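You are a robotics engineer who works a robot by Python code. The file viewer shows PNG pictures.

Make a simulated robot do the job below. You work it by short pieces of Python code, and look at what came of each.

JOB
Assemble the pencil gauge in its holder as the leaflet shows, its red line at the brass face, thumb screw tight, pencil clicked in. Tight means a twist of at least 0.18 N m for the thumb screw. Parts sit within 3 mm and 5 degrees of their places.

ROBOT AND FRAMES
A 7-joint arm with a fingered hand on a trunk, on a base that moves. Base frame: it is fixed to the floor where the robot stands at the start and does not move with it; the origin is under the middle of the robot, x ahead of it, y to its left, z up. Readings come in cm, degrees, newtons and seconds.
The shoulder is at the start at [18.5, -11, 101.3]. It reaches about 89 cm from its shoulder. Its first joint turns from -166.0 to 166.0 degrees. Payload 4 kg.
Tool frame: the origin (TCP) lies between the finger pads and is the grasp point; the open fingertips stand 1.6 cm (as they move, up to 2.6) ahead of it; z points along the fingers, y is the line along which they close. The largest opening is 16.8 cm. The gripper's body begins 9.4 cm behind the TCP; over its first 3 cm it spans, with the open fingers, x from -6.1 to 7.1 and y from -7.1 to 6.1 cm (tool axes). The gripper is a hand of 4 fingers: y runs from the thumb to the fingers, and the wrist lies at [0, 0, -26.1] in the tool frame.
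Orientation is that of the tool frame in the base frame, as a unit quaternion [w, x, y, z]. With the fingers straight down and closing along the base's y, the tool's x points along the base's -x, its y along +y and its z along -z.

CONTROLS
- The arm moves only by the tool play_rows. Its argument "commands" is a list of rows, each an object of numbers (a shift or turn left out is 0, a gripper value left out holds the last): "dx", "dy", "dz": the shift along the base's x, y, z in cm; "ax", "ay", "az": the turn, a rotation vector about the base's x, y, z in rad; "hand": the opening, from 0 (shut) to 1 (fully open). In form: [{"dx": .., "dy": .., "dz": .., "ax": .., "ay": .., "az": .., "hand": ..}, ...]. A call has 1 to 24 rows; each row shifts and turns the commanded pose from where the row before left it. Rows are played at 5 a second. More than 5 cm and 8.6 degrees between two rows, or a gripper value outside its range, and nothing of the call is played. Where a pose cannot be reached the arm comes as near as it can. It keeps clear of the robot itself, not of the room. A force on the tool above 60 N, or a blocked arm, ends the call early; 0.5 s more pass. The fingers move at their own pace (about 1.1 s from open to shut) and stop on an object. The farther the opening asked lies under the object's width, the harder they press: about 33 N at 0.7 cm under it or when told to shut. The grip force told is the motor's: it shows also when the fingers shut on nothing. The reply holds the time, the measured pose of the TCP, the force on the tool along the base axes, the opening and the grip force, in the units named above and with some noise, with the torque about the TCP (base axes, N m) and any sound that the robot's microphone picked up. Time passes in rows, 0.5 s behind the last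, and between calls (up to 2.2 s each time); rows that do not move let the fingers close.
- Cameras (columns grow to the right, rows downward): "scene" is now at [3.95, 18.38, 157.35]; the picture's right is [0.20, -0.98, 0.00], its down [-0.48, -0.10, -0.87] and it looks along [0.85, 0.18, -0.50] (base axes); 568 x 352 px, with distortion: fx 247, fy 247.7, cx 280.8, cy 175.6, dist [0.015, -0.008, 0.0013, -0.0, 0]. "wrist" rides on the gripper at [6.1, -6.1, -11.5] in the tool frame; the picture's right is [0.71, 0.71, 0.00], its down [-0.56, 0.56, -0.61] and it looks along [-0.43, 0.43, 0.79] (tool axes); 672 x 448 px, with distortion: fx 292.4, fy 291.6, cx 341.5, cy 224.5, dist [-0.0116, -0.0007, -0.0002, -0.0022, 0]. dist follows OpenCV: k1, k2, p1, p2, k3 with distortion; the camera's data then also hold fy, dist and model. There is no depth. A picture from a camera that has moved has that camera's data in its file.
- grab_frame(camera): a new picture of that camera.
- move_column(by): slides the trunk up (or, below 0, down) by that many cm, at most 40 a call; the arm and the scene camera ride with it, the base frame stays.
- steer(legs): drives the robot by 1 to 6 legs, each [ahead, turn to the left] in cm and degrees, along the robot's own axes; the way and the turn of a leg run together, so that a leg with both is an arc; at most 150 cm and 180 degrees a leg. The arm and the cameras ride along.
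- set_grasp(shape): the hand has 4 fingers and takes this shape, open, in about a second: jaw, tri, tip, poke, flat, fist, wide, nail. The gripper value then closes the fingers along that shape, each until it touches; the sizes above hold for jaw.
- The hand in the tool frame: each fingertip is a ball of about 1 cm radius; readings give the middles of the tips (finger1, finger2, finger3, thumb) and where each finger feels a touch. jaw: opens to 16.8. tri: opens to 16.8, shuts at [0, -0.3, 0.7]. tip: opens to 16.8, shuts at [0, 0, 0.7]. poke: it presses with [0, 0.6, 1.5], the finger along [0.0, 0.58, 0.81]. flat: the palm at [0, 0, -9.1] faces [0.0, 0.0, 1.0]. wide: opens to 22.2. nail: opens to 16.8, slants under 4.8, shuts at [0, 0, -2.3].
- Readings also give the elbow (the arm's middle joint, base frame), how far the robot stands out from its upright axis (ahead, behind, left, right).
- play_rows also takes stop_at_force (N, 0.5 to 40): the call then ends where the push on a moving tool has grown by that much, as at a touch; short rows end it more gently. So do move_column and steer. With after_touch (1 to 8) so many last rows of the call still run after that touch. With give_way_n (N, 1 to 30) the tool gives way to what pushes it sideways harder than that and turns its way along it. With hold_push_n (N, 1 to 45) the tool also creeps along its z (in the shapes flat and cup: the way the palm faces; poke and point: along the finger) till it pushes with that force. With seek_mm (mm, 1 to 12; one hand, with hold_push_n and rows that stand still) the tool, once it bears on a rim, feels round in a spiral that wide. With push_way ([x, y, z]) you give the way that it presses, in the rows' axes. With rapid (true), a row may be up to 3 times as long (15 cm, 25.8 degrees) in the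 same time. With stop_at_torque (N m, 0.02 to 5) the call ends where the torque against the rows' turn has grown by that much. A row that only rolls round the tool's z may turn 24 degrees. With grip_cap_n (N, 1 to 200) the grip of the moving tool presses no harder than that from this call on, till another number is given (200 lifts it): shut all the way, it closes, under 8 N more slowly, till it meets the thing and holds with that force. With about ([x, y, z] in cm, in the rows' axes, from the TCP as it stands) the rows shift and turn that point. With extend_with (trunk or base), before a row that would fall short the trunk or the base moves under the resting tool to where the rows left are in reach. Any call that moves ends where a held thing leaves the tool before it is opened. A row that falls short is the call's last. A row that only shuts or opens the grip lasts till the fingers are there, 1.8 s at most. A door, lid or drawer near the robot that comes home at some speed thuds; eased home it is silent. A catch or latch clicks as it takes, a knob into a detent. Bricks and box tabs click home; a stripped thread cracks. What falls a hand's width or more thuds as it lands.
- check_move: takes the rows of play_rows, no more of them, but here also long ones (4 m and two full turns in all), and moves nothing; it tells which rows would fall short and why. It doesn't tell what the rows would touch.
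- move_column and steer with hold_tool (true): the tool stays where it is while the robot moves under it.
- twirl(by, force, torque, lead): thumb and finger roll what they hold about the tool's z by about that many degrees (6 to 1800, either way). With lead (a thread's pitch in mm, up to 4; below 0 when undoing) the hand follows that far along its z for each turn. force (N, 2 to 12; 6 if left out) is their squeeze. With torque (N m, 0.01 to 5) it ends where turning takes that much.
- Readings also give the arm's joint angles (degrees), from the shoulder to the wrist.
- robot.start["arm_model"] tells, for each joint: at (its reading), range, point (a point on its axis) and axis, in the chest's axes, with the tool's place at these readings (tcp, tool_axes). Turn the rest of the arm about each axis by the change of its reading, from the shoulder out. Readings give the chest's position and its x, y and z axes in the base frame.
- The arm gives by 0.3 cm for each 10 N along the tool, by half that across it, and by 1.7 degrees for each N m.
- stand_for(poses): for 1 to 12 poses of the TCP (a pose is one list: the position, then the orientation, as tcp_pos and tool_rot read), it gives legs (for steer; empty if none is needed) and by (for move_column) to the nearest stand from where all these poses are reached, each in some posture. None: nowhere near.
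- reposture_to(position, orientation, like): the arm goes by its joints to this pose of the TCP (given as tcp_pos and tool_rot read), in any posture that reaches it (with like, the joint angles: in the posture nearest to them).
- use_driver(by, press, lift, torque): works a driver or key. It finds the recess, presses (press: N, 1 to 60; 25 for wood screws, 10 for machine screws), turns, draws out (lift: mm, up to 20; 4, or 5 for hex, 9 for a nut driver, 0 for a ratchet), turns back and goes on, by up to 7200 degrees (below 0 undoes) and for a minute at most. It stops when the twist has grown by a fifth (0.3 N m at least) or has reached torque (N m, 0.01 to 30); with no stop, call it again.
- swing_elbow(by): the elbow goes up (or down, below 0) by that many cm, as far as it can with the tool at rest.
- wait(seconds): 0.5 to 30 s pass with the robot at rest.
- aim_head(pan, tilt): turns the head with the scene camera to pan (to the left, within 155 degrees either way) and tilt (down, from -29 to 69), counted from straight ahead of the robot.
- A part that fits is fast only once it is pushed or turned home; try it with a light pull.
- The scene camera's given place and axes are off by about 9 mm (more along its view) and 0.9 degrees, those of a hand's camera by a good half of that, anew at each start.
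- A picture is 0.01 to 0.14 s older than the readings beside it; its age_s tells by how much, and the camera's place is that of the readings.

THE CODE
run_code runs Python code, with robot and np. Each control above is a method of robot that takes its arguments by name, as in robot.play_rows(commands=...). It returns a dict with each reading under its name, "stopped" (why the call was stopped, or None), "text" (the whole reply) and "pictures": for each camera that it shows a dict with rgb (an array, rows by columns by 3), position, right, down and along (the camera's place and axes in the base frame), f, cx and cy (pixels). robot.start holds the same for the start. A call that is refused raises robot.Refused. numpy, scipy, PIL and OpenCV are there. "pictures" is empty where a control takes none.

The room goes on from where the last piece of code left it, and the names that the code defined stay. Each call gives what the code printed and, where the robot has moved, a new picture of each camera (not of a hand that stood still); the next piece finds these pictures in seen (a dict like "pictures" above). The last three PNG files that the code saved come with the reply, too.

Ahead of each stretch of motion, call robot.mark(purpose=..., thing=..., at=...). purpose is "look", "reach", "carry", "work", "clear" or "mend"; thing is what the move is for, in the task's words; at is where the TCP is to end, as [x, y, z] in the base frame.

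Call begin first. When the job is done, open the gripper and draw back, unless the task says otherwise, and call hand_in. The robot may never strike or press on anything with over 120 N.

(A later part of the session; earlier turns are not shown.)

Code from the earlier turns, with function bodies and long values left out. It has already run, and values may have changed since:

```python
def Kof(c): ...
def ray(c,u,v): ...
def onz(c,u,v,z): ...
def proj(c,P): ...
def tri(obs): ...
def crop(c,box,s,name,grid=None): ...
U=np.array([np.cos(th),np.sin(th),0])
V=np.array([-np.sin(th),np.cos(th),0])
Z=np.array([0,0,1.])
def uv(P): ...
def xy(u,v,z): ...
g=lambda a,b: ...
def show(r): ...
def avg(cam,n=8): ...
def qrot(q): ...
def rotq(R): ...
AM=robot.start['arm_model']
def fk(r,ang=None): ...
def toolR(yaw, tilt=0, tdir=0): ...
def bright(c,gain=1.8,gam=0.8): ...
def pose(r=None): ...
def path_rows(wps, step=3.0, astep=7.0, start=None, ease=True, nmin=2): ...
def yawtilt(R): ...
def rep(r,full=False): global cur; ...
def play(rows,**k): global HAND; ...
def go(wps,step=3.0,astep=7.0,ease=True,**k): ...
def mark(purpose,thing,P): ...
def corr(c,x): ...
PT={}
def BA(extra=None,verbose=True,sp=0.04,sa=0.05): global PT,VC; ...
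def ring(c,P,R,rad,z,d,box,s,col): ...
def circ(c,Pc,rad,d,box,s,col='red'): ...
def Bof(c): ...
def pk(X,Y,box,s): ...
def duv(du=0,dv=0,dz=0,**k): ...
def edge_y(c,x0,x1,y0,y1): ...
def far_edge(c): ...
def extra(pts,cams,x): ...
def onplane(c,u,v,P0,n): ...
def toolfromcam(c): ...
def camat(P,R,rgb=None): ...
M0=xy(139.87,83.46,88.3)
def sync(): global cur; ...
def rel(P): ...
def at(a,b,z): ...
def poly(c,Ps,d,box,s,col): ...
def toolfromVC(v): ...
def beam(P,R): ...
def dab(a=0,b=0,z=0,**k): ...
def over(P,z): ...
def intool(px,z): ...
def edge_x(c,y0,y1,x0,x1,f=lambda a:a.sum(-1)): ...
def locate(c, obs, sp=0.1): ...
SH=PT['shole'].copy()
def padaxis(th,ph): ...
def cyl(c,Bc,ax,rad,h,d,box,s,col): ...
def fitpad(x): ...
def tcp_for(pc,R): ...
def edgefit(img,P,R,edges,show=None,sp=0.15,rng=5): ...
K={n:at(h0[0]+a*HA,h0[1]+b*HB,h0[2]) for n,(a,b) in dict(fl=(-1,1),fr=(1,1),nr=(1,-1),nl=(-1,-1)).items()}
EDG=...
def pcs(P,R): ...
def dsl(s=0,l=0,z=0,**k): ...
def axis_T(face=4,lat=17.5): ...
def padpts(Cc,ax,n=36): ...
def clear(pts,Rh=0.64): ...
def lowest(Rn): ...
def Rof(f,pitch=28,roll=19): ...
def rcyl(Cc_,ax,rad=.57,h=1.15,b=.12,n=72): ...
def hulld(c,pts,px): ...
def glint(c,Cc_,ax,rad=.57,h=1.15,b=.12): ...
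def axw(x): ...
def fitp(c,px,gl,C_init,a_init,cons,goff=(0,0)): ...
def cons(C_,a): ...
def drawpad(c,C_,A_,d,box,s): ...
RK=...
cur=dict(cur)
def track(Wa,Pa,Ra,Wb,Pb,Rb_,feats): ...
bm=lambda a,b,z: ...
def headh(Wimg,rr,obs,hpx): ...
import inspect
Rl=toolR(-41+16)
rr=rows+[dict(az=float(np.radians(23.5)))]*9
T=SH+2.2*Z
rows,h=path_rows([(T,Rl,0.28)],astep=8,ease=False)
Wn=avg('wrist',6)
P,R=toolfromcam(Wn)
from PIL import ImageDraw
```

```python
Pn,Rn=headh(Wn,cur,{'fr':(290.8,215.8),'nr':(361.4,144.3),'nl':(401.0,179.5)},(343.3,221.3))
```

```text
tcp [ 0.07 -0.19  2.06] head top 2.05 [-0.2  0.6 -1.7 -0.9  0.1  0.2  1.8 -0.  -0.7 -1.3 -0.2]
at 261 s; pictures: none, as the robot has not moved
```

```python
mark('work','thumb screw',SH+2.15*Z)
r=play([duv(-0.05,0.17,0.1,hand=0.22),dict(hand=0.0),dict(dz=0.0),dict(dz=0.0)],grip_cap_n=16)
Wg=avg('wrist',4)
crop(bright(Wg,1.5,.8),(240,110,460,330),4,'/tmp/w2.png',grid=20)
```

```text
t 263.3 tcp [138.4   83.57  94.11] yaw,lean u,v [174.47   0.04  -0.32] F [-0.03 -0.54 -0.7 ] M [ 0.02  0.04 -0.03] w 2.57 gf 15.7 stopped None
    mean force: [-0.51, 0.21, 0.28]
    fingertips: [[10.77, 0.02, -0.04], [0.0, 2.04, 0.62], [-10.75, 0.02, 0.03], [-0.03, -2.22, 0.56]]
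    touch: [-, [0.09, 1.4, 0.71], -, [0.07, -1.46, 0.61]]
    joint angles: [25.2, -79.4, -4.2, 133.8, -0.5, 50.6, -33.9]
    joints allow a turn about the tool's z of: [210.0, -130.0]
    stops so far: 1
    elbow [157.14  67.81 135.62] chest [150.01  46.42 109.22]
at 263 s; pictures: scene, wrist, w2.png
```

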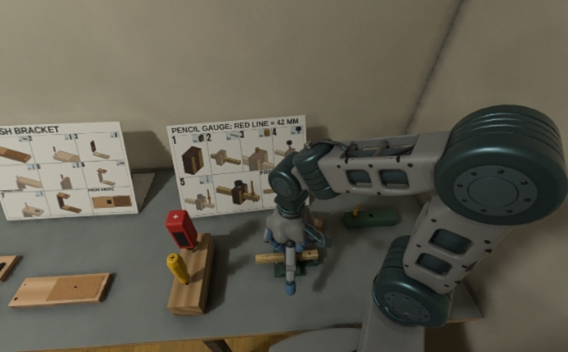

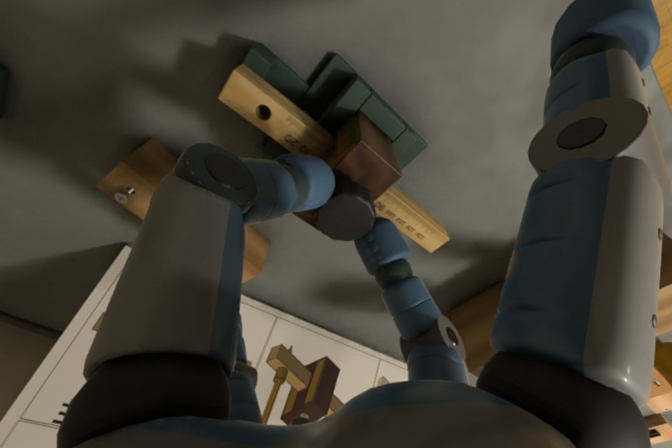

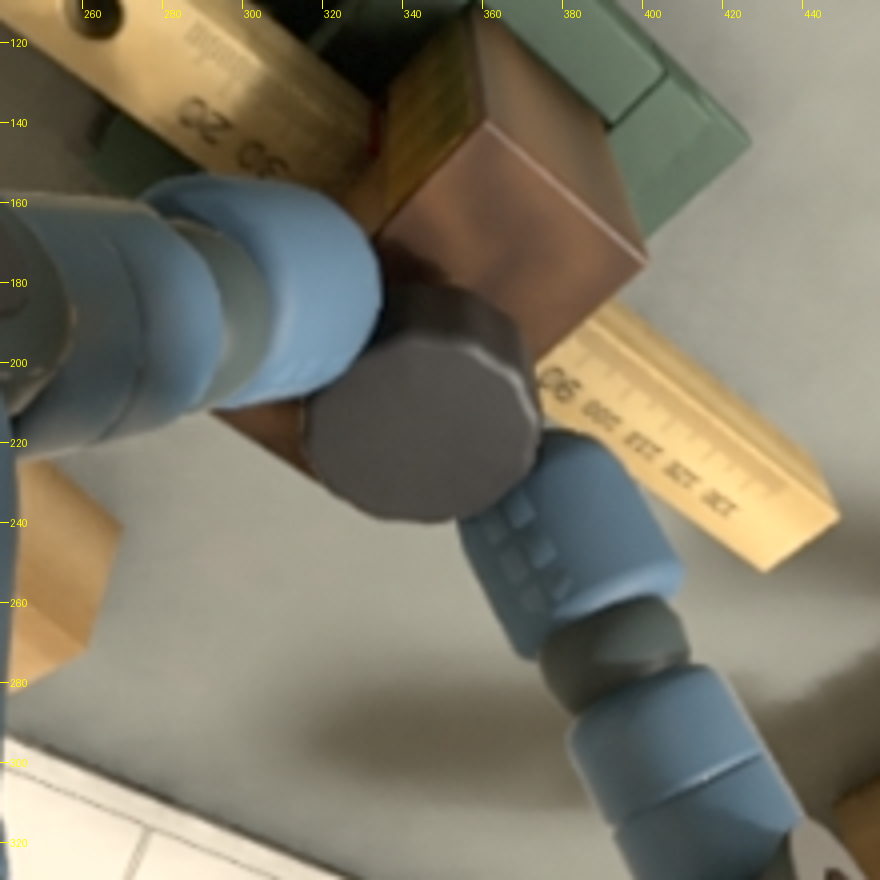

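```python
r=play([dict(az=float(-np.radians(4.0)))]*24,stop_at_torque=0.25)
Wg2=avg('wrist',4)
crop(bright(Wg2,1.5,.8),(240,110,460,330),4,'/tmp/w2.png',grid=20)
```

```text
t 269.2 tcp [138.42  83.48  93.93] yaw,lean u,v [79.12 -0.22 -0.13] F [0.73 0.03 0.  ] M [-0.01  0.02  0.25] w 2.61 gf 16.1 stopped None
    fingertips: [[9.67, 0.02, 0.46], [0.0, 2.04, 0.62], [-9.81, 0.0, 0.5], [-0.03, -2.22, 0.56]]
    touch: [-, [-0.03, 1.34, 0.74], -, [-0.06, -1.54, 0.62]]
    joint angles: [25.8, -80.1, -4.3, 133.8, -0.4, 50.2, 61.6]
    joints allow a turn about the tool's z of: [110.0, -230.0]
    stops so far: 1
    elbow [157.76  67.98 135.15] chest [150.03  46.4  109.15]
at 269 s; pictures: scene, wrist, w2.png
```

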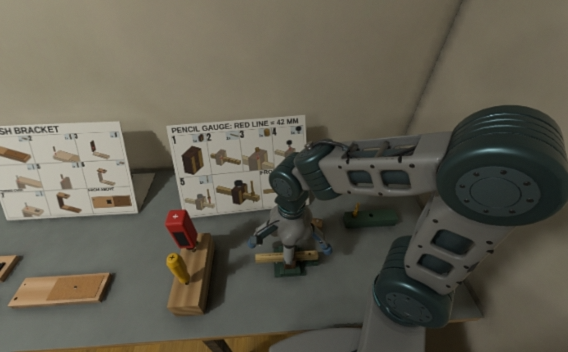

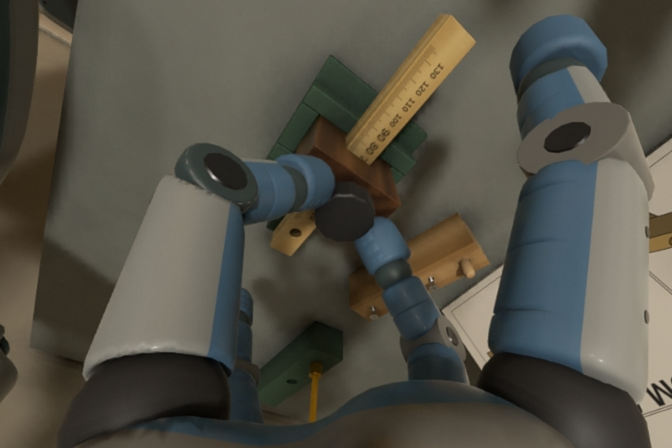

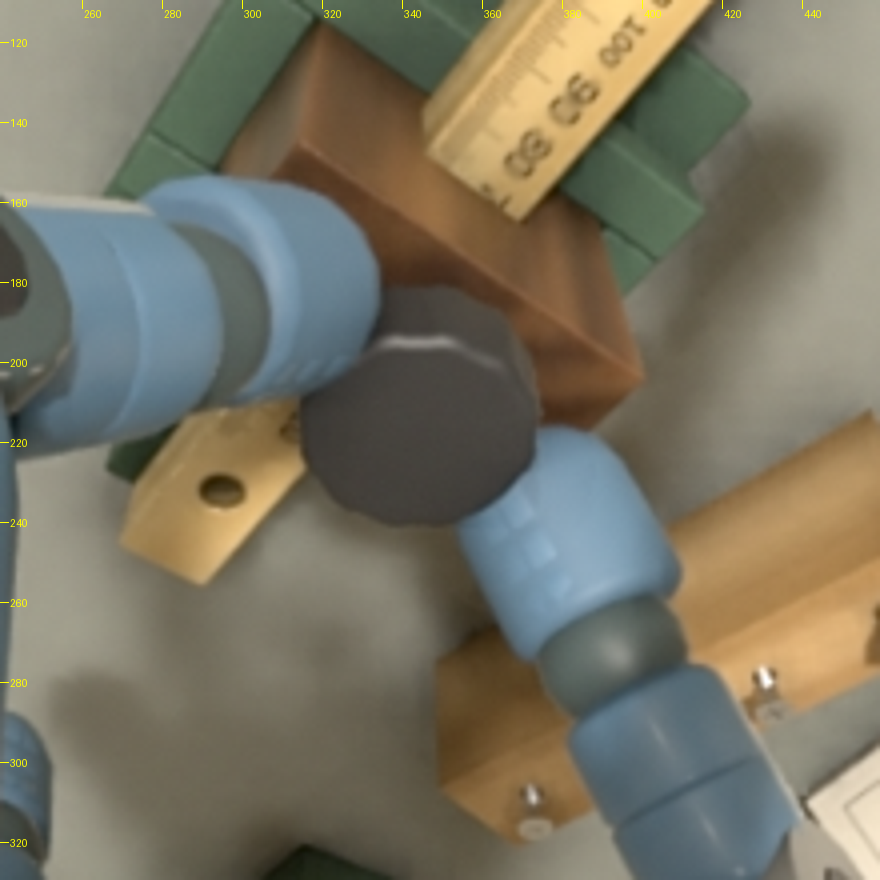

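```python
r=rep(robot.wait(seconds=0.5))
r=rep(robot.wait(seconds=0.5))
```

```text
t 269.7 tcp [138.42  83.48  93.93] yaw,lean u,v [79.12 -0.22 -0.13] F [ 0.38  1.07 -0.8 ] M [0.01 0.03 0.21] w 2.61 gf 16.2 stopped None
    mean force: [0.61, 0.15, 0.0]
    fingertips: [[9.67, 0.02, 0.46], [0.0, 2.04, 0.62], [-9.81, 0.0, 0.5], [-0.03, -2.22, 0.56]]
    touch: [-, [0.02, 1.38, 0.67], -, [-0.04, -1.5, 0.68]]
    joint angles: [25.8, -80.1, -4.3, 133.8, -0.4, 50.3, 61.6]
    stops so far: 1
    elbow [157.76  67.98 135.15] chest [150.02  46.41 109.15]
t 270.2 tcp [138.42  83.5   93.92] yaw,lean u,v [79.01 -0.46 -0.03] F [0.7  1.07 0.8 ] M [0.03 0.02 0.22] w 2.62 gf 15.9 stopped None
    mean force: [0.68, 0.76, -0.01]
    fingertips: [[9.67, 0.02, 0.46], [0.0, 2.04, 0.62], [-9.81, 0.0, 0.5], [-0.03, -2.22, 0.56]]
    touch: [-, [0.02, 1.43, 0.72], -, [-0.1, -1.49, 0.61]]
    joint angles: [25.8, -80.1, -4.2, 133.7, -0.4, 50.3, 61.6]
    stops so far: 1
    elbow [157.76  67.98 135.15] chest [150.03  46.43 109.15]
at 270 s; pictures: scene, wrist
```

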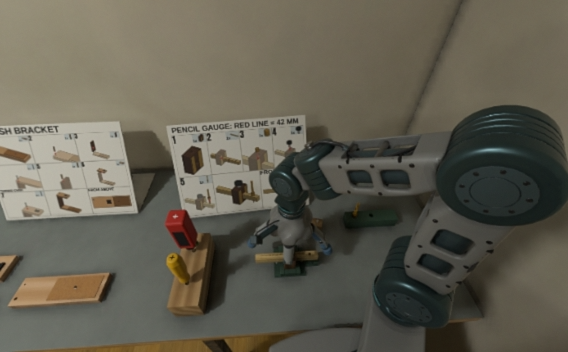

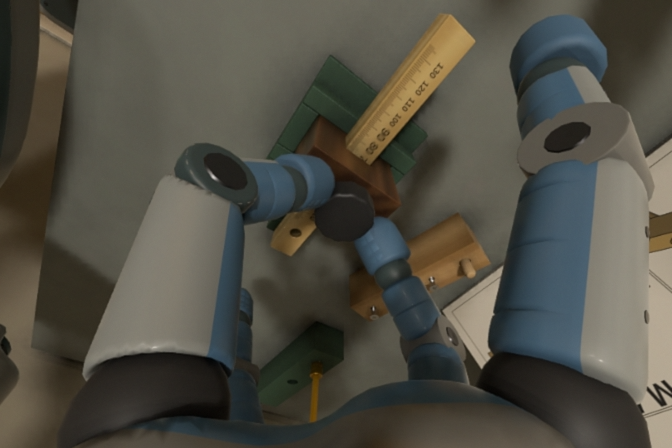

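```python
r=play([dict(az=float(-np.radians(1.5)))]*8+[dict(dz=0.0)]*2,stop_at_torque=0.07)
```

```text
t 271.5 tcp [138.4   83.5   93.93] yaw,lean u,v [75.06 -0.34 -0.01] F [ 0.98 -0.41 -0.1 ] M [0.04 0.   0.18] w 2.62 gf 16.0 stopped stopped in row 4: the torque grew by the amount asked; the commanded pose is now the measured one
    fingertips: [[9.67, 0.02, 0.46], [0.0, 2.04, 0.62], [-9.81, 0.0, 0.5], [-0.03, -2.22, 0.56]]
    touch: [-, [-0.01, 1.44, 0.74], -, [-0.02, -1.46, 0.67]]
    joint angles: [25.4, -79.8, -4.4, 133.9, -0.3, 50.3, 65.6]
    joints allow a turn about the tool's z of: [110.0, -230.0]
    stops so far: 1
    stopped in row 4: the torque grew by the amount asked; the commanded pose is now the measured one
    elbow [157.76  67.98 135.15] chest [150.03  46.42 109.15]
at 271 s; pictures: scene, wrist
```

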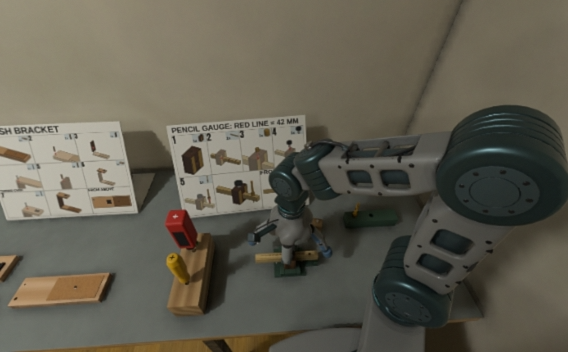

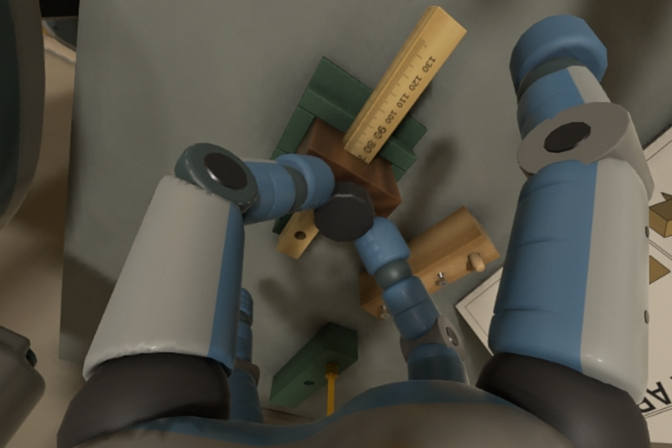

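```python
Wt=avg('wrist',8)
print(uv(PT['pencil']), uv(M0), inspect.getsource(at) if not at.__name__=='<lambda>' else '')
crop(bright(Wt,1.5,.8),(260,200,340,280),10,'/tmp/a.png',grid=10)
crop(bright(Wn,1.5,.8),(210,60,310,160),8,'/tmp/b.png',grid=10)
crop(bright(Wt,2.2,.8),(260,310,380,430),7,'/tmp/c.png',grid=10)
P,R=toolfromcam(Wt);c=camat(P,R)
print(proj(c,[PT['pencil'],over(PT['pencil'],90),over(PT['pencil'],88.6),at(4.2,-0.05,0.95)]))
```

```text
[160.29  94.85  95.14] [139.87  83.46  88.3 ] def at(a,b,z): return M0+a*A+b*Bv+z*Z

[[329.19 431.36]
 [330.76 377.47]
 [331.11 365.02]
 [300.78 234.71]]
at 271 s; pictures: a.png, b.png, c.png
```

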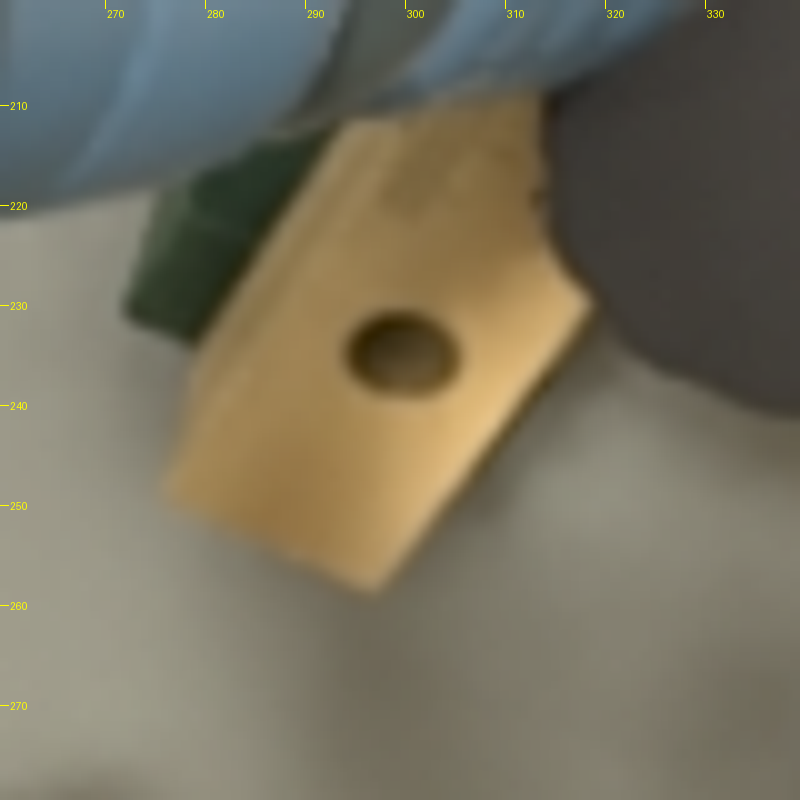

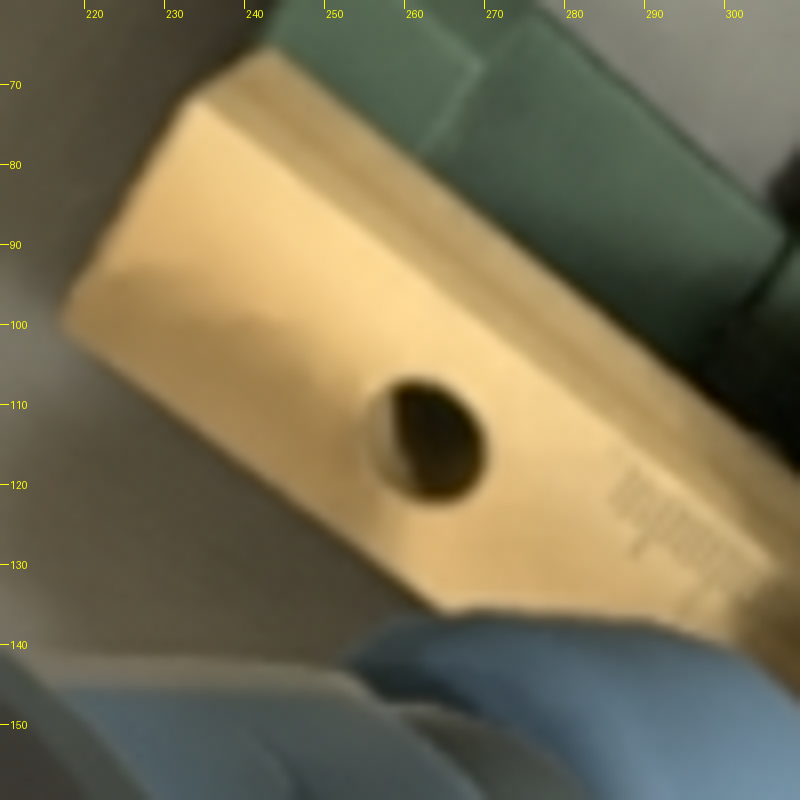

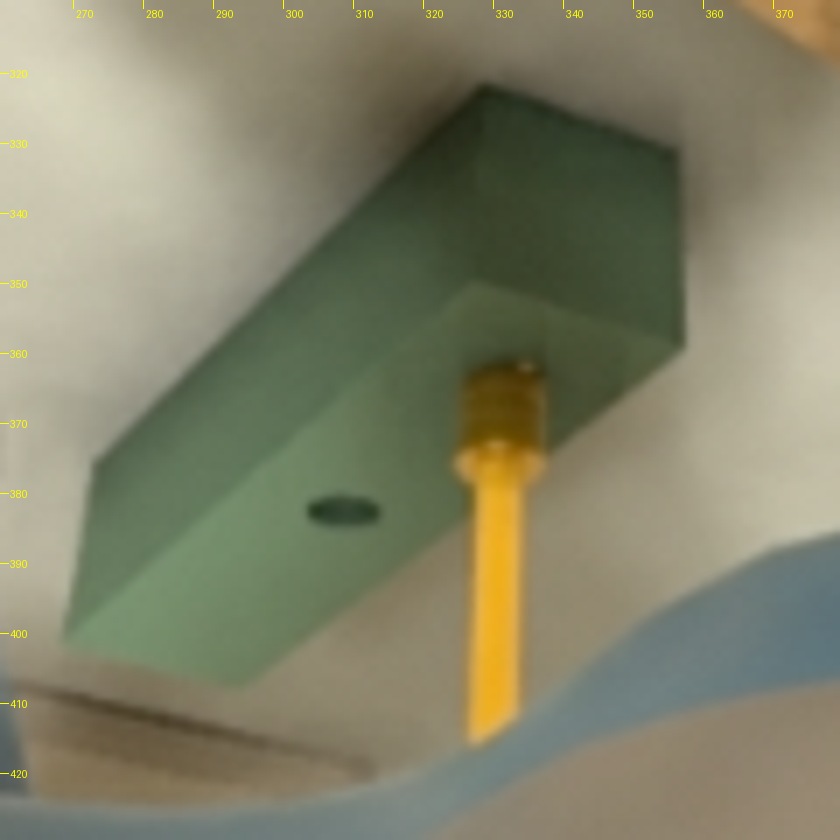

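```python
out=[]
for img,px in ((Wn,(262.7,114.5)),(Wt,(299.7,234.9))):
    P,R=toolfromcam(img)
    P2,R2=edgefit(img,P,R,EDG,None,0.1)
    c=camat(P2,R2);out.append(ray(c,*px))
    print(rel(onz(c,*px,M0[2]+0.95)),uv(onz(c,*px,M0[2]+0.95)))
    c=camat(P,R);print('  raw',rel(onz(c,*px,M0[2]+0.95)))
Am=np.zeros((3,3));bm=np.zeros(3)
for o,d in out:
    d=d/np.linalg.norm(d);Q=np.eye(3)-np.outer(d,d);Am+=Q;bm+=Q@o
PH=np.linalg.solve(Am,bm);print('hole',rel(PH),uv(PH))
c=camat(*edgefit(Wn,*toolfromcam(Wn),EDG,None,0.1))
print(np.linalg.norm(onz(c,255.2,113,PH[2])-onz(c,270.4,116,PH[2])),np.linalg.norm(onz(c,261.5,106.6,PH[2])-onz(c,264,122.5,PH[2])))
print(rel(onz(c,233.3,71.5,PH[2])),rel(onz(c,216.3,100,PH[2])))
P0,R0=pose()
PP=PT['pencil']
wps=[(P0+0.05*Z,None,0.26),(P0+3.2*Z,None,0.26),(over(P0,99)+0.25*(over(PP,0)-over(P0,0)),toolR(92),0.24),(over(PP,99.3),toolR(133.3),0.2),(over(PP,97.3),None,0.2)]
rows,h=path_rows(wps,step=2.6,astep=7.5);print(len(rows));print(robot.check_move(commands=rows)['text'])
```

```text
edgefit shift [-0.2  -0.09 -0.22] n 107 med|e| 0.18
[4.19 0.15 0.95] [144.07  83.51  89.25]
  raw [4.4  0.19 0.95]
edgefit shift [ 0.15  0.19 -0.38] n 47 med|e| 0.46
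[ 4.1  -0.02  0.95] [143.97  83.34  89.25]
  raw [ 4.26 -0.11  0.95]
hole [4.18 0.09 0.89] [144.05  83.44  89.19]
edgefit shift [-0.2  -0.09 -0.22] n 107 med|e| 0.18
0.799113028149563 0.8333590445124716
[ 6.41 -0.59  0.89] [6.37 1.19 0.89]
16
every row is in reach
fingertips at the last pose, as now bent (base frame): [[173.1, 35.7, 96.9], [181.1, 41.5, 96.8], [190.9, 43.8, 96.9], [182.9, 37.7, 96.8]]
at 271 s; pictures: scene, wrist
```

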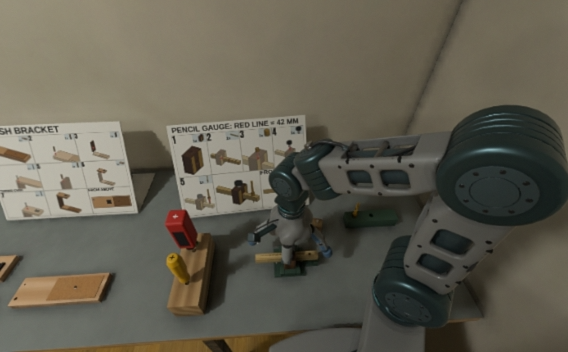

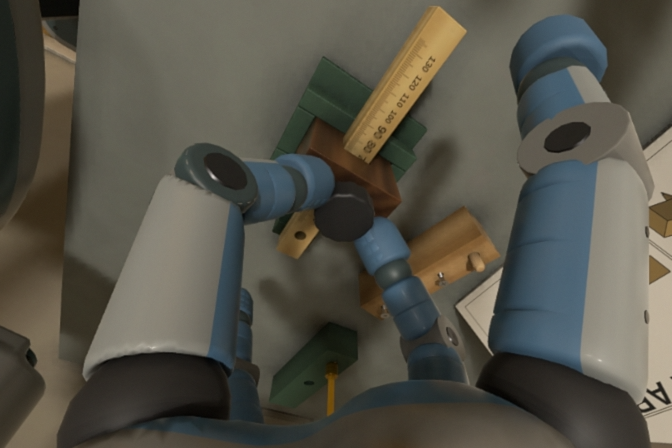

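```python
P0,R0=pose()
mark('clear','thumb screw',P0+3.2*Z)
HAND=0.25
wps=[(P0+3.0*Z,None,0.25),(over(P0,98.7)+0.25*(over(PP,0)-over(P0,0)),toolR(92),0.24),(over(PP,99.0),toolR(133.3),0.2),(over(PP,96.0),None,0.2)]
rows,h=path_rows(wps,step=2.4,astep=7.0)
pp=P0.copy()
for w in rows:
    pp=pp+np.array([w['dx'],w['dy'],w['dz']]);print(uv(pp),round(w['hand'],2))
```

```text
[138.4   83.5   94.98] 0.25
[138.81  83.71  96.3 ] 0.25
[140.13  84.4   97.38] 0.25
[142.04  85.39  98.09] 0.24
[144.06  86.43  98.56] 0.24
[146.12  87.5   98.74] 0.23
[148.19  88.58  98.78] 0.23
[150.27  89.66  98.82] 0.22
[152.35  90.74  98.85] 0.22
[154.43  91.81  98.89] 0.21
[156.51  92.89  98.93] 0.21
[158.49  93.92  98.86] 0.2
[159.86  94.63  98.23] 0.2
[160.29  94.85  97.05] 0.2
[160.29  94.85  96.  ] 0.2
at 271 s; pictures: none, as the robot has not moved
```

```python
r=play([dict(hand=0.25)])
mark('reach','pencil',over(PP,96.0))
r=go(wps,step=2.4,astep=7.0)
Wp=avg('wrist',8);rp=r
P,R=toolfromcam(Wp);P=(P+pose()[0])/2;c=camat(P,R)
box=(270,100,420,280);im=crop(bright(Wp,1.5,.8),box,5,'/tmp/a.png',grid=10);d=ImageDraw.Draw(im)
for z,rad in((95.15,.38),(90,.65),(88.6,.65)): ring(c,over(PP,z),np.eye(3),rad,0,d,box,5,'red')
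im.save('/tmp/a.png')
```

```text
t 272.8 tcp [138.38  83.5   93.92] yaw,lean u,v [74.58 -0.34 -0.01] F [-0.25 -0.19 -0.7 ] M [-0.02 -0.01 -0.01] w 4.18 gf 0.1 stopped None
    mean force: [0.46, 0.02, 0.2]
    fingertips: [[12.13, 0.0, -0.98], [-0.03, 3.0, 0.74], [-12.16, 0.0, -1.12], [-0.04, -3.16, 0.69]]
    joint angles: [25.4, -79.8, -4.4, 133.9, -0.4, 50.3, 66.0]
    joints allow a turn about the tool's z of: [110.0, -230.0]
    stops so far: 1
    elbow [157.76  67.98 135.15] chest [150.02  46.41 109.15]
t 276.2 tcp [160.44  94.96  96.08] yaw,lean u,v [133.48  -0.06   0.1 ] F [-0.35 -0.54  0.4 ] M [-0.02 -0.03 -0.01] w 3.41 gf 0.1 stopped None
    fingertips: [[12.46, -0.02, -1.32], [-0.07, 2.68, 0.63], [-12.41, 0.03, -1.14], [0.0, -2.6, 0.68]]
    joint angles: [49.0, -58.9, 6.6, 116.4, 0.0, 57.1, -37.6]
    joints allow a turn about the tool's z of: [220.0, -130.0]
    stops so far: 1
    elbow [163.21  69.28 134.79] chest [150.03  46.43 109.15]
at 276 s; pictures: scene, wrist, a.png
```

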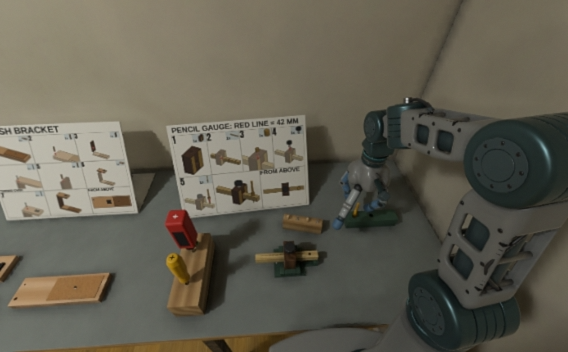

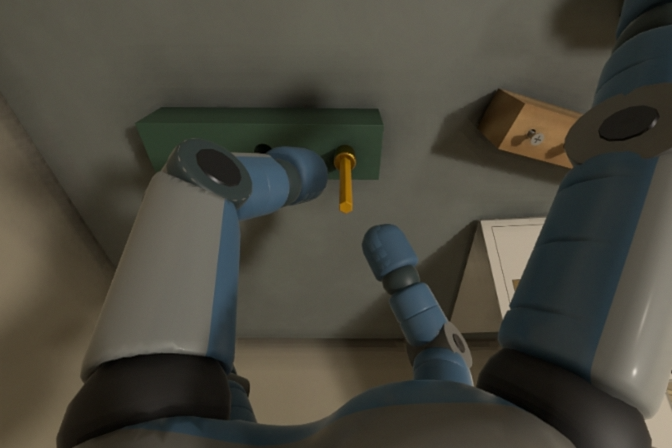

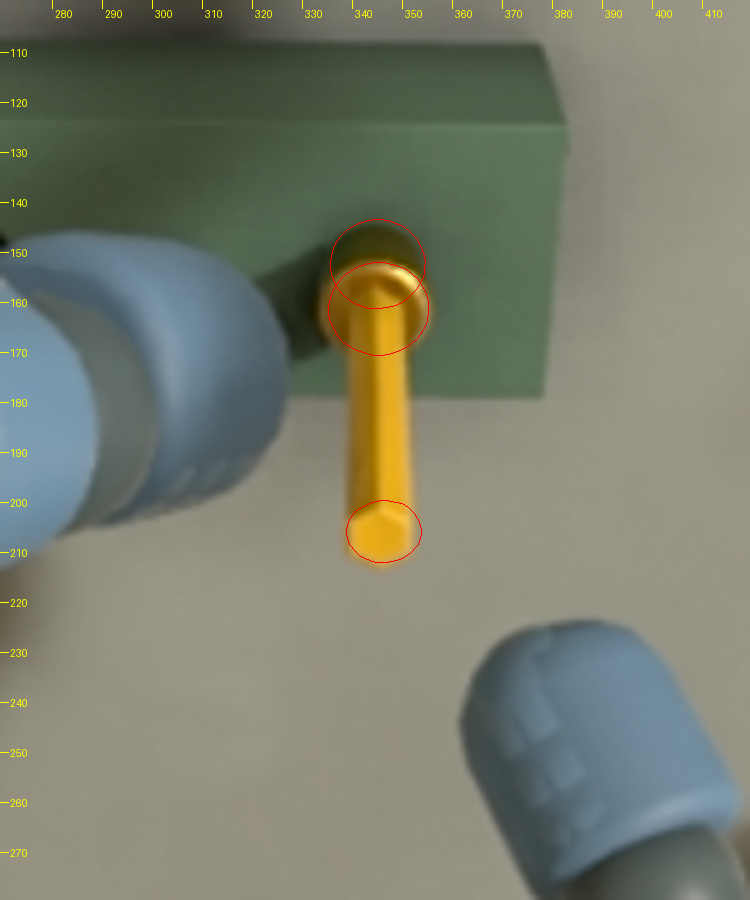

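```python
print(intool((345.7,206.5),P[2]-95.15),intool((344.6,161.3),P[2]-90.0),uv(P),uv(toolfromcam(Wp)[0]))
P2,R2=edgefit(Wp,P,R,RK,None,0.1);c=camat(P2,R2)
print(uv(P2),uv(onz(c,345.7,206.5,95.15)),uv(onz(c,344.6,161.3,90.0)))
Sp=avg('scene',10)
crop(bright(Sp,1.8,.8),(245,230,335,290),10,'/tmp/s.png',grid=10)
crop(bright(Sp,1.5,.9),(165,112,315,220),7,'/tmp/s2.png',grid=10)
```

```text
[0.02 0.01 1.  ] [ 0.05 -0.03  6.15] [160.34  94.9   96.15] [160.24  94.84  96.21]
edgefit shift [-0.03  0.05 -0.26] n 175 med|e| 0.11
[160.31  94.95  95.89] [160.3   94.76  95.15] [160.31  94.76  90.  ]
at 276 s; pictures: s.png, s2.png
```

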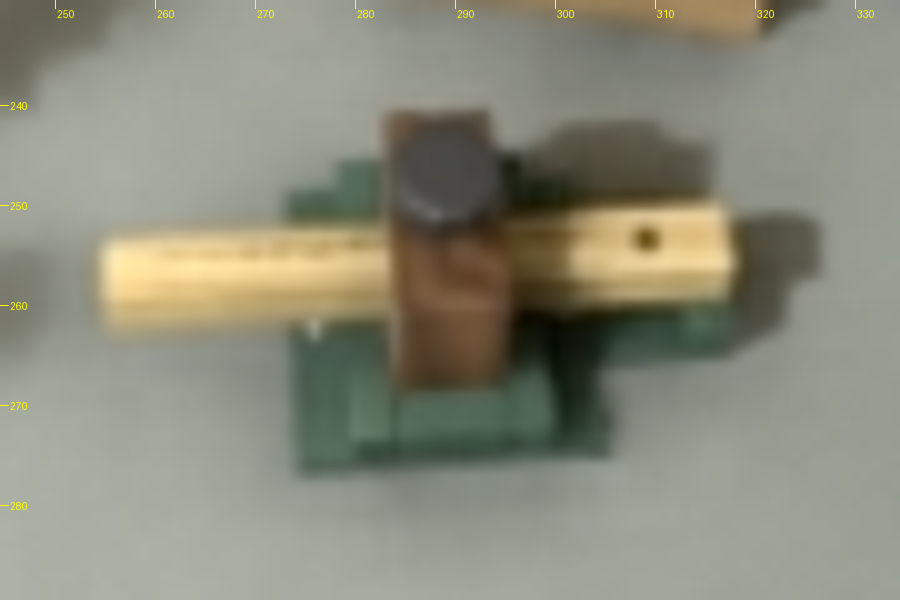

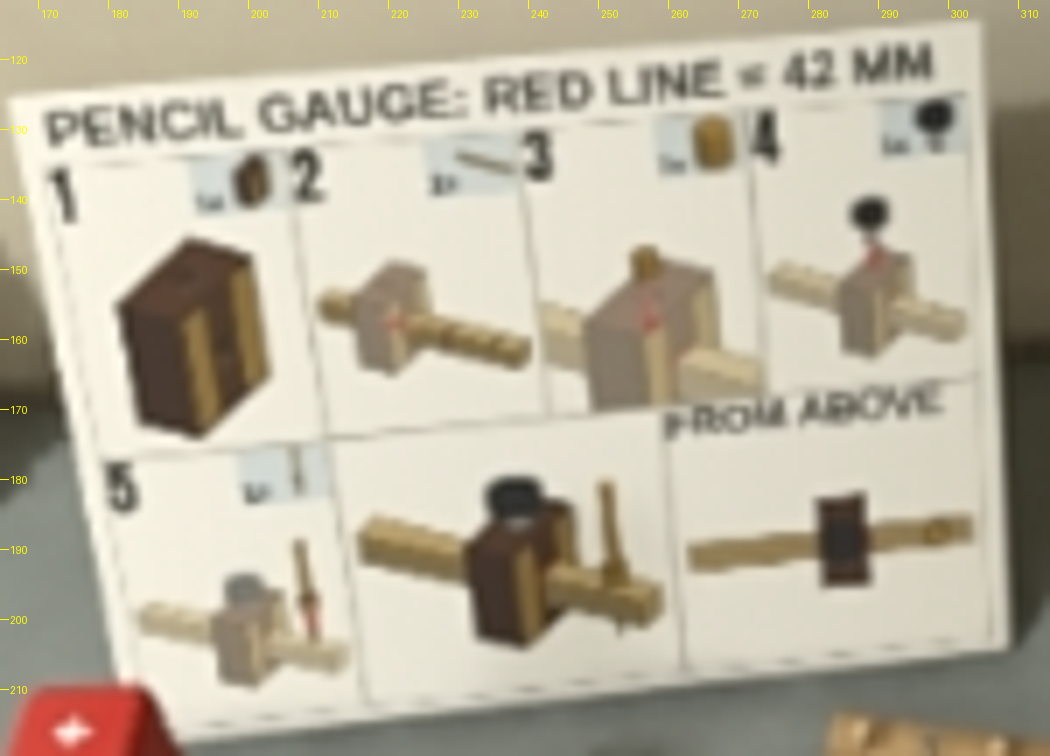

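```python
P0,R0=pose()
T=over(P0,92.4)-0.07*V-0.02*U
mark('reach','pencil',T)
r=go([(T,toolR(121),0.12)],step=1.3,astep=5)
Wq=avg('wrist',8)
P,R=toolfromcam(Wq);P=(P+pose()[0])/2;c=camat(P,R)
box=(280,150,410,300);im=crop(bright(Wq,1.5,.8),box,6,'/tmp/a.png',grid=10);d=ImageDraw.Draw(im)
for z,rad in((95.15,.36),(90,.68),(88.6,.65)): ring(c,over(P,z),np.eye(3),rad,0,d,box,6,'red')
im.save('/tmp/a.png');print(uv(P))
```

```text
t 277.7 tcp [160.37  94.8   92.39] yaw,lean u,v [120.82  -0.06  -0.15] F [-0.28 -0.09 -0.2 ] M [-0.01  0.03  0.02] w 2.17 gf 9.1 stopped None
    fingertips: [[12.27, 0.01, -1.19], [-0.01, 1.63, 0.48], [-12.31, 0.04, -1.29], [-0.02, -1.73, 0.43]]
    joint angles: [47.9, -57.7, 10.1, 120.4, 0.0, 49.8, -25.1]
    joints allow a turn about the tool's z of: [210.0, -150.0]
    stops so far: 1
    elbow [162.46  70.7  134.47] chest [150.02  46.41 109.15]
[160.31  94.75  92.38]
at 278 s; pictures: scene, wrist, a.png
```

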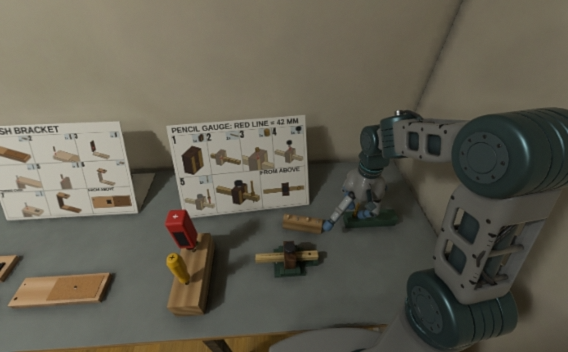

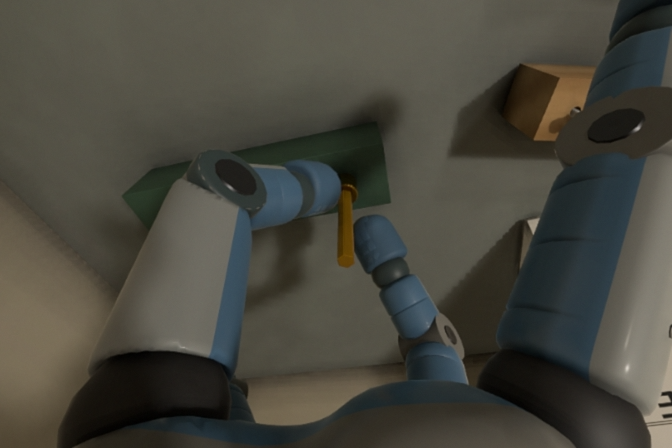

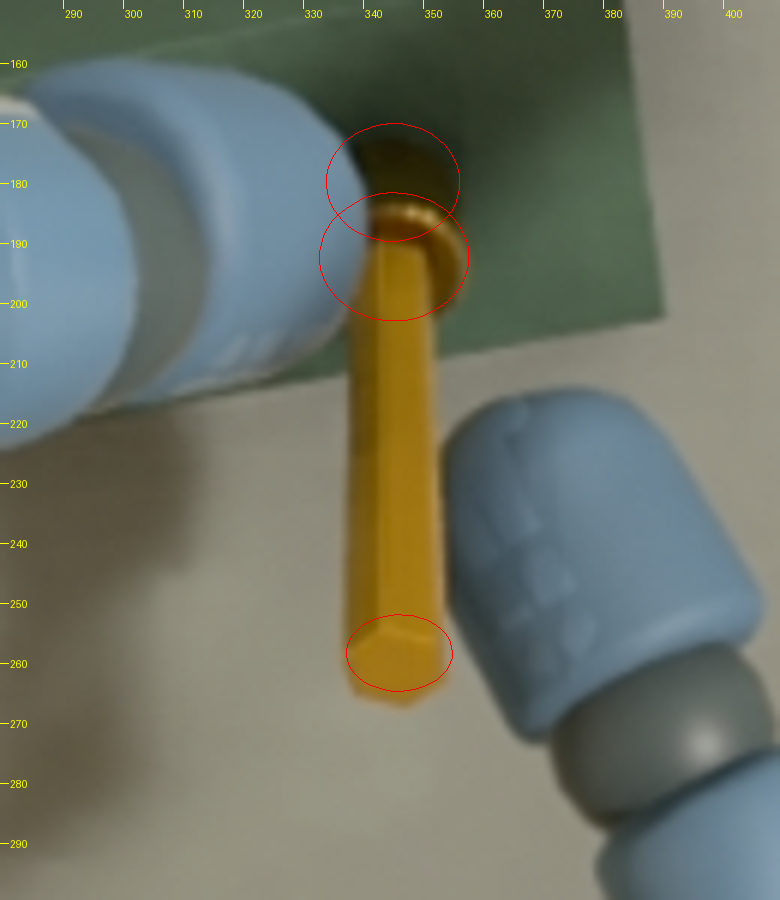

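```python
r=play([dict(hand=0.0),dict(dz=0.0),dict(dz=0.0)],grip_cap_n=14)
Wr=avg('wrist',6)
P,R=toolfromcam(Wr);P=(P+pose()[0])/2;c=camat(P,R)
box=(280,150,410,300);im=crop(bright(Wr,1.5,.8),box,6,'/tmp/a.png',grid=10);d=ImageDraw.Draw(im)
for z,rad in((95.15,.36),(90,.68),(88.6,.65)): ring(c,over(P,z),np.eye(3),rad,0,d,box,6,'red')
im.save('/tmp/a.png');print(uv(P));Pgrip=P
```

```text
t 279.6 tcp [160.38  94.8   92.39] yaw,lean u,v [120.93  -0.06  -0.15] F [-0.98  0.41 -1.  ] M [ 0.02 -0.03 -0.01] w 0.54 gf 14.4 stopped None
    mean force: [-0.13, -0.03, 0.21]
    fingertips: [[10.65, -0.02, 0.09], [0.04, 1.0, 0.58], [-10.76, -0.03, -0.05], [0.03, -1.03, 0.52]]
    touch: [-, [-0.08, 0.3, 0.63], -, [0.0, -0.32, 0.55]]
    joint angles: [48.0, -57.7, 10.0, 120.4, 0.0, 49.8, -25.1]
    joints allow a turn about the tool's z of: [210.0, -150.0]
    stops so far: 1
    elbow [162.46  70.7  134.47] chest [150.03  46.42 109.15]
[160.32  94.75  92.38]
at 280 s; pictures: scene, wrist, a.png
```

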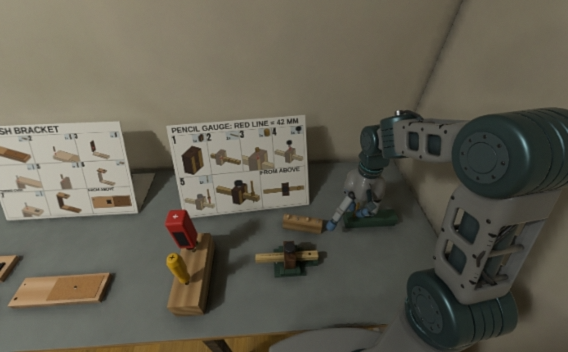

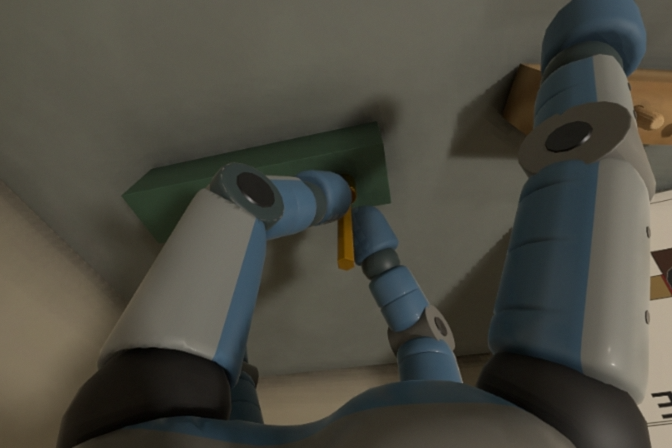

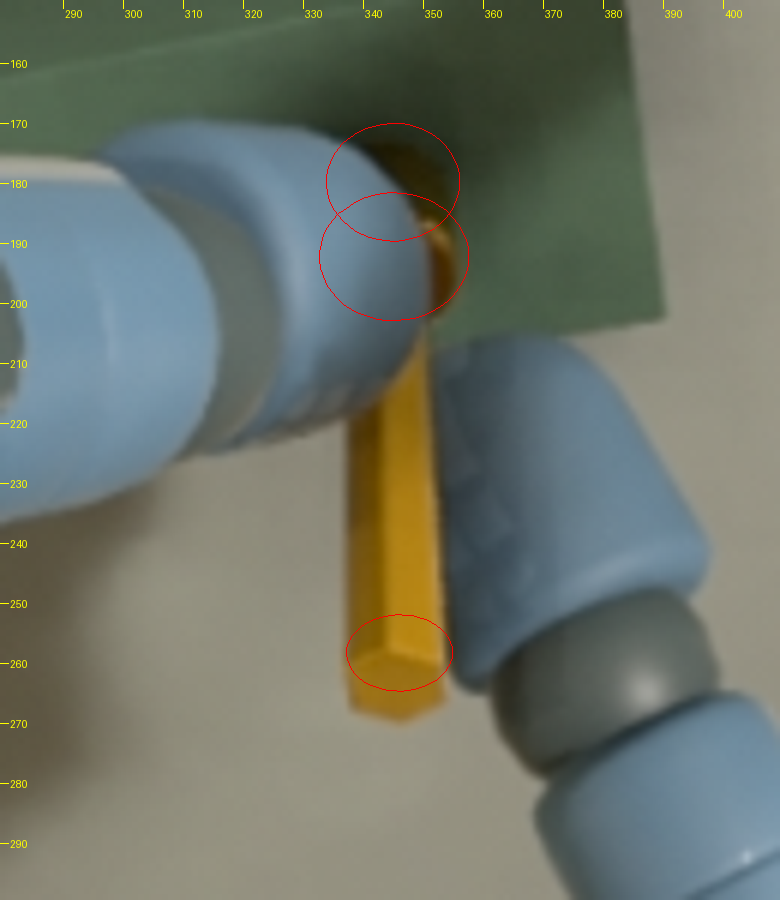

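```python
P0,R0=pose()
PH=at(4.2,0.03,0.92)
T=over(PH,97.9)
mark('carry','pencil',T)
rows1=[dict(dz=z) for z in (0.4,0.8,1.0,1.1,1.1)]
Pm=P0+4.4*Z
rows2,h=path_rows([(over(P0,98.2)+0.08*(over(PH,0)-over(P0,0)),None),(over(PH,98.4)-0.08*(over(PH,0)-over(P0,0)),toolR(121)),(T,None)],step=2.2,start=(Pm,R0))
pp=P0.copy()
for w in rows1+rows2:
    pp=pp+np.array([w.get('dx',0),w.get('dy',0),w['dz']]);print(uv(pp))
r=play(rows1+rows2+[dict(dz=0.0)])
Wh=avg('wrist',10);rh=r
P,R=toolfromcam(Wh);P=(P+pose()[0])/2;c=camat(P,R);print(uv(P))
box=(280,100,410,290);im=crop(bright(Wh,1.5,.8),box,5,'/tmp/a.png',grid=10);d=ImageDraw.Draw(im)
ring(c,PH,np.eye(3),.41,0,d,box,5,'red');poly(c,[P+R[:,2]*z for z in(-3,8)],d,box,5,'cyan')
im.save('/tmp/a.png')
```

```text
[160.38  94.8   92.79]
[160.38  94.8   93.59]
[160.38  94.8   94.59]
[160.38  94.8   95.69]
[160.38  94.8   96.79]
[159.82  94.41  97.38]
[158.83  93.72  97.97]
[157.36  92.69  98.23]
[155.71  91.53  98.25]
[154.06  90.38  98.27]
[152.41  89.23  98.3 ]
[150.77  88.07  98.32]
[149.12  86.92  98.35]
[147.47  85.76  98.37]
[145.93  84.69  98.32]
[144.78  83.88  98.13]
[144.07  83.38  97.9 ]
t 283.5 tcp [144.03  83.36  97.82] yaw,lean u,v [120.93   0.05  -0.1 ] F [-0.95  0.    0.1 ] M [ 0.02 -0.03 -0.02] w 0.47 gf 14.0 stopped None
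    fingertips: [[9.72, -0.01, 0.51], [0.04, 1.0, 0.58], [-9.81, 0.0, 0.52], [-0.03, -1.12, 0.56]]
    touch: [-, [-0.17, 0.33, 0.55], -, [0.04, -0.4, 0.57]]
    joint angles: [30.5, -77.1, -14.4, 135.1, -0.1, 59.5, 11.9]
    joints allow a turn about the tool's z of: [160.0, -180.0]
    stops so far: 1
    elbow [161.91  63.88 135.29] chest [150.03  46.42 109.15]
[144.01  83.36  97.84]
at 284 s; pictures: scene, wrist, a.png
```

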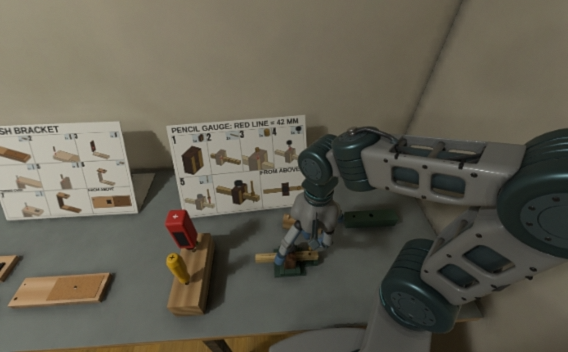

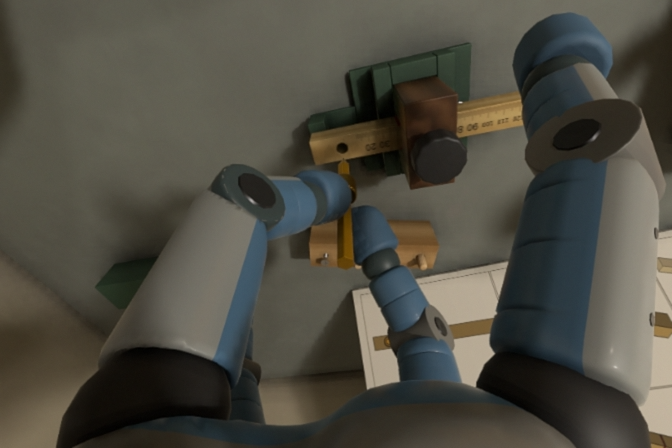

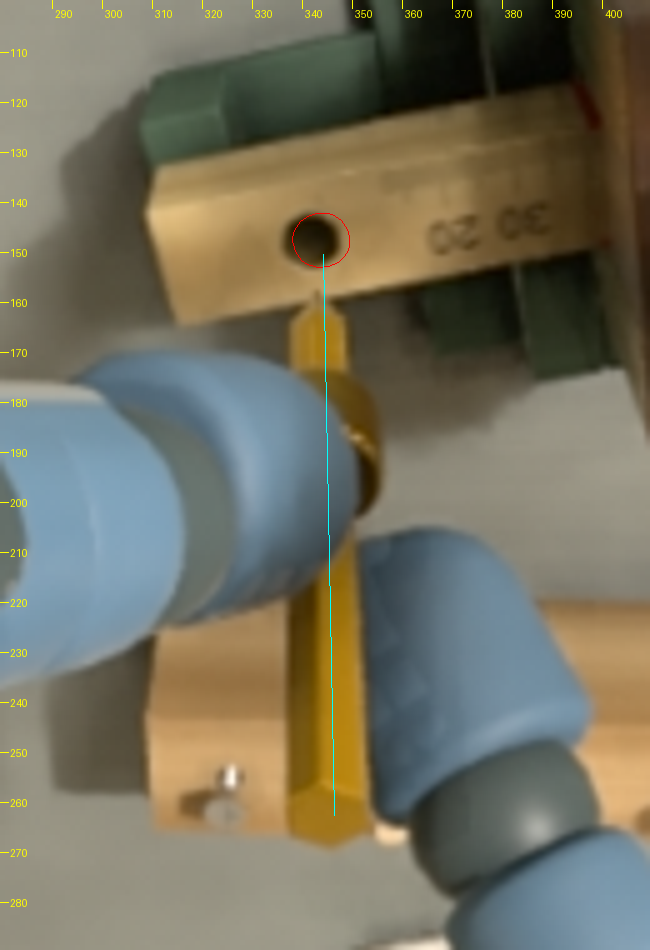

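```python
crop(bright(Wh,1.5,.8),(325,135,365,180),20,'/tmp/a.png',grid=5)
for z in (6.0,6.3,6.6,6.9,7.2): print('tip',intool((343.0,157.4),z))
for z in (-2.7,-2.85,-3.0): print('top',intool((345.2,263.0),z))
for z in (8.4,8.6,8.8): print('hole',intool((341.9,147.7),z))
P2,R2=edgefit(Wh,P,R,EDG,((290,30,540,200),4,'/tmp/b.png'),0.1);c2=camat(P2,R2)
print(uv(P2),rel(onz(c2,341.9,147.7,89.23)),rel(onz(c2,308.7,141.5,89.23)),rel(onz(c2,314.8,164.6,89.23)))
```

```text
tip [ 0.21 -0.34  6.  ]
tip [ 0.11 -0.24  6.3 ]
tip [ 0.02 -0.14  6.6 ]
tip [-0.08 -0.04  6.9 ]
tip [-0.17  0.06  7.2 ]
top [-0.25  0.2  -2.7 ]
top [-0.15  0.09 -2.85]
top [-0.04 -0.02 -3.  ]
hole [-0.09 -0.13  8.4 ]
hole [-0.15 -0.07  8.6 ]
hole [-0.21 -0.01  8.8 ]
edgefit shift [-0.11  0.19 -0.19] n 105 med|e| 0.24
[143.9   83.55  97.65] [4.2  0.12 0.93] [ 6.41 -0.75  0.93] [6.41 1.05 0.93]
at 284 s; pictures: a.png, b.png
```

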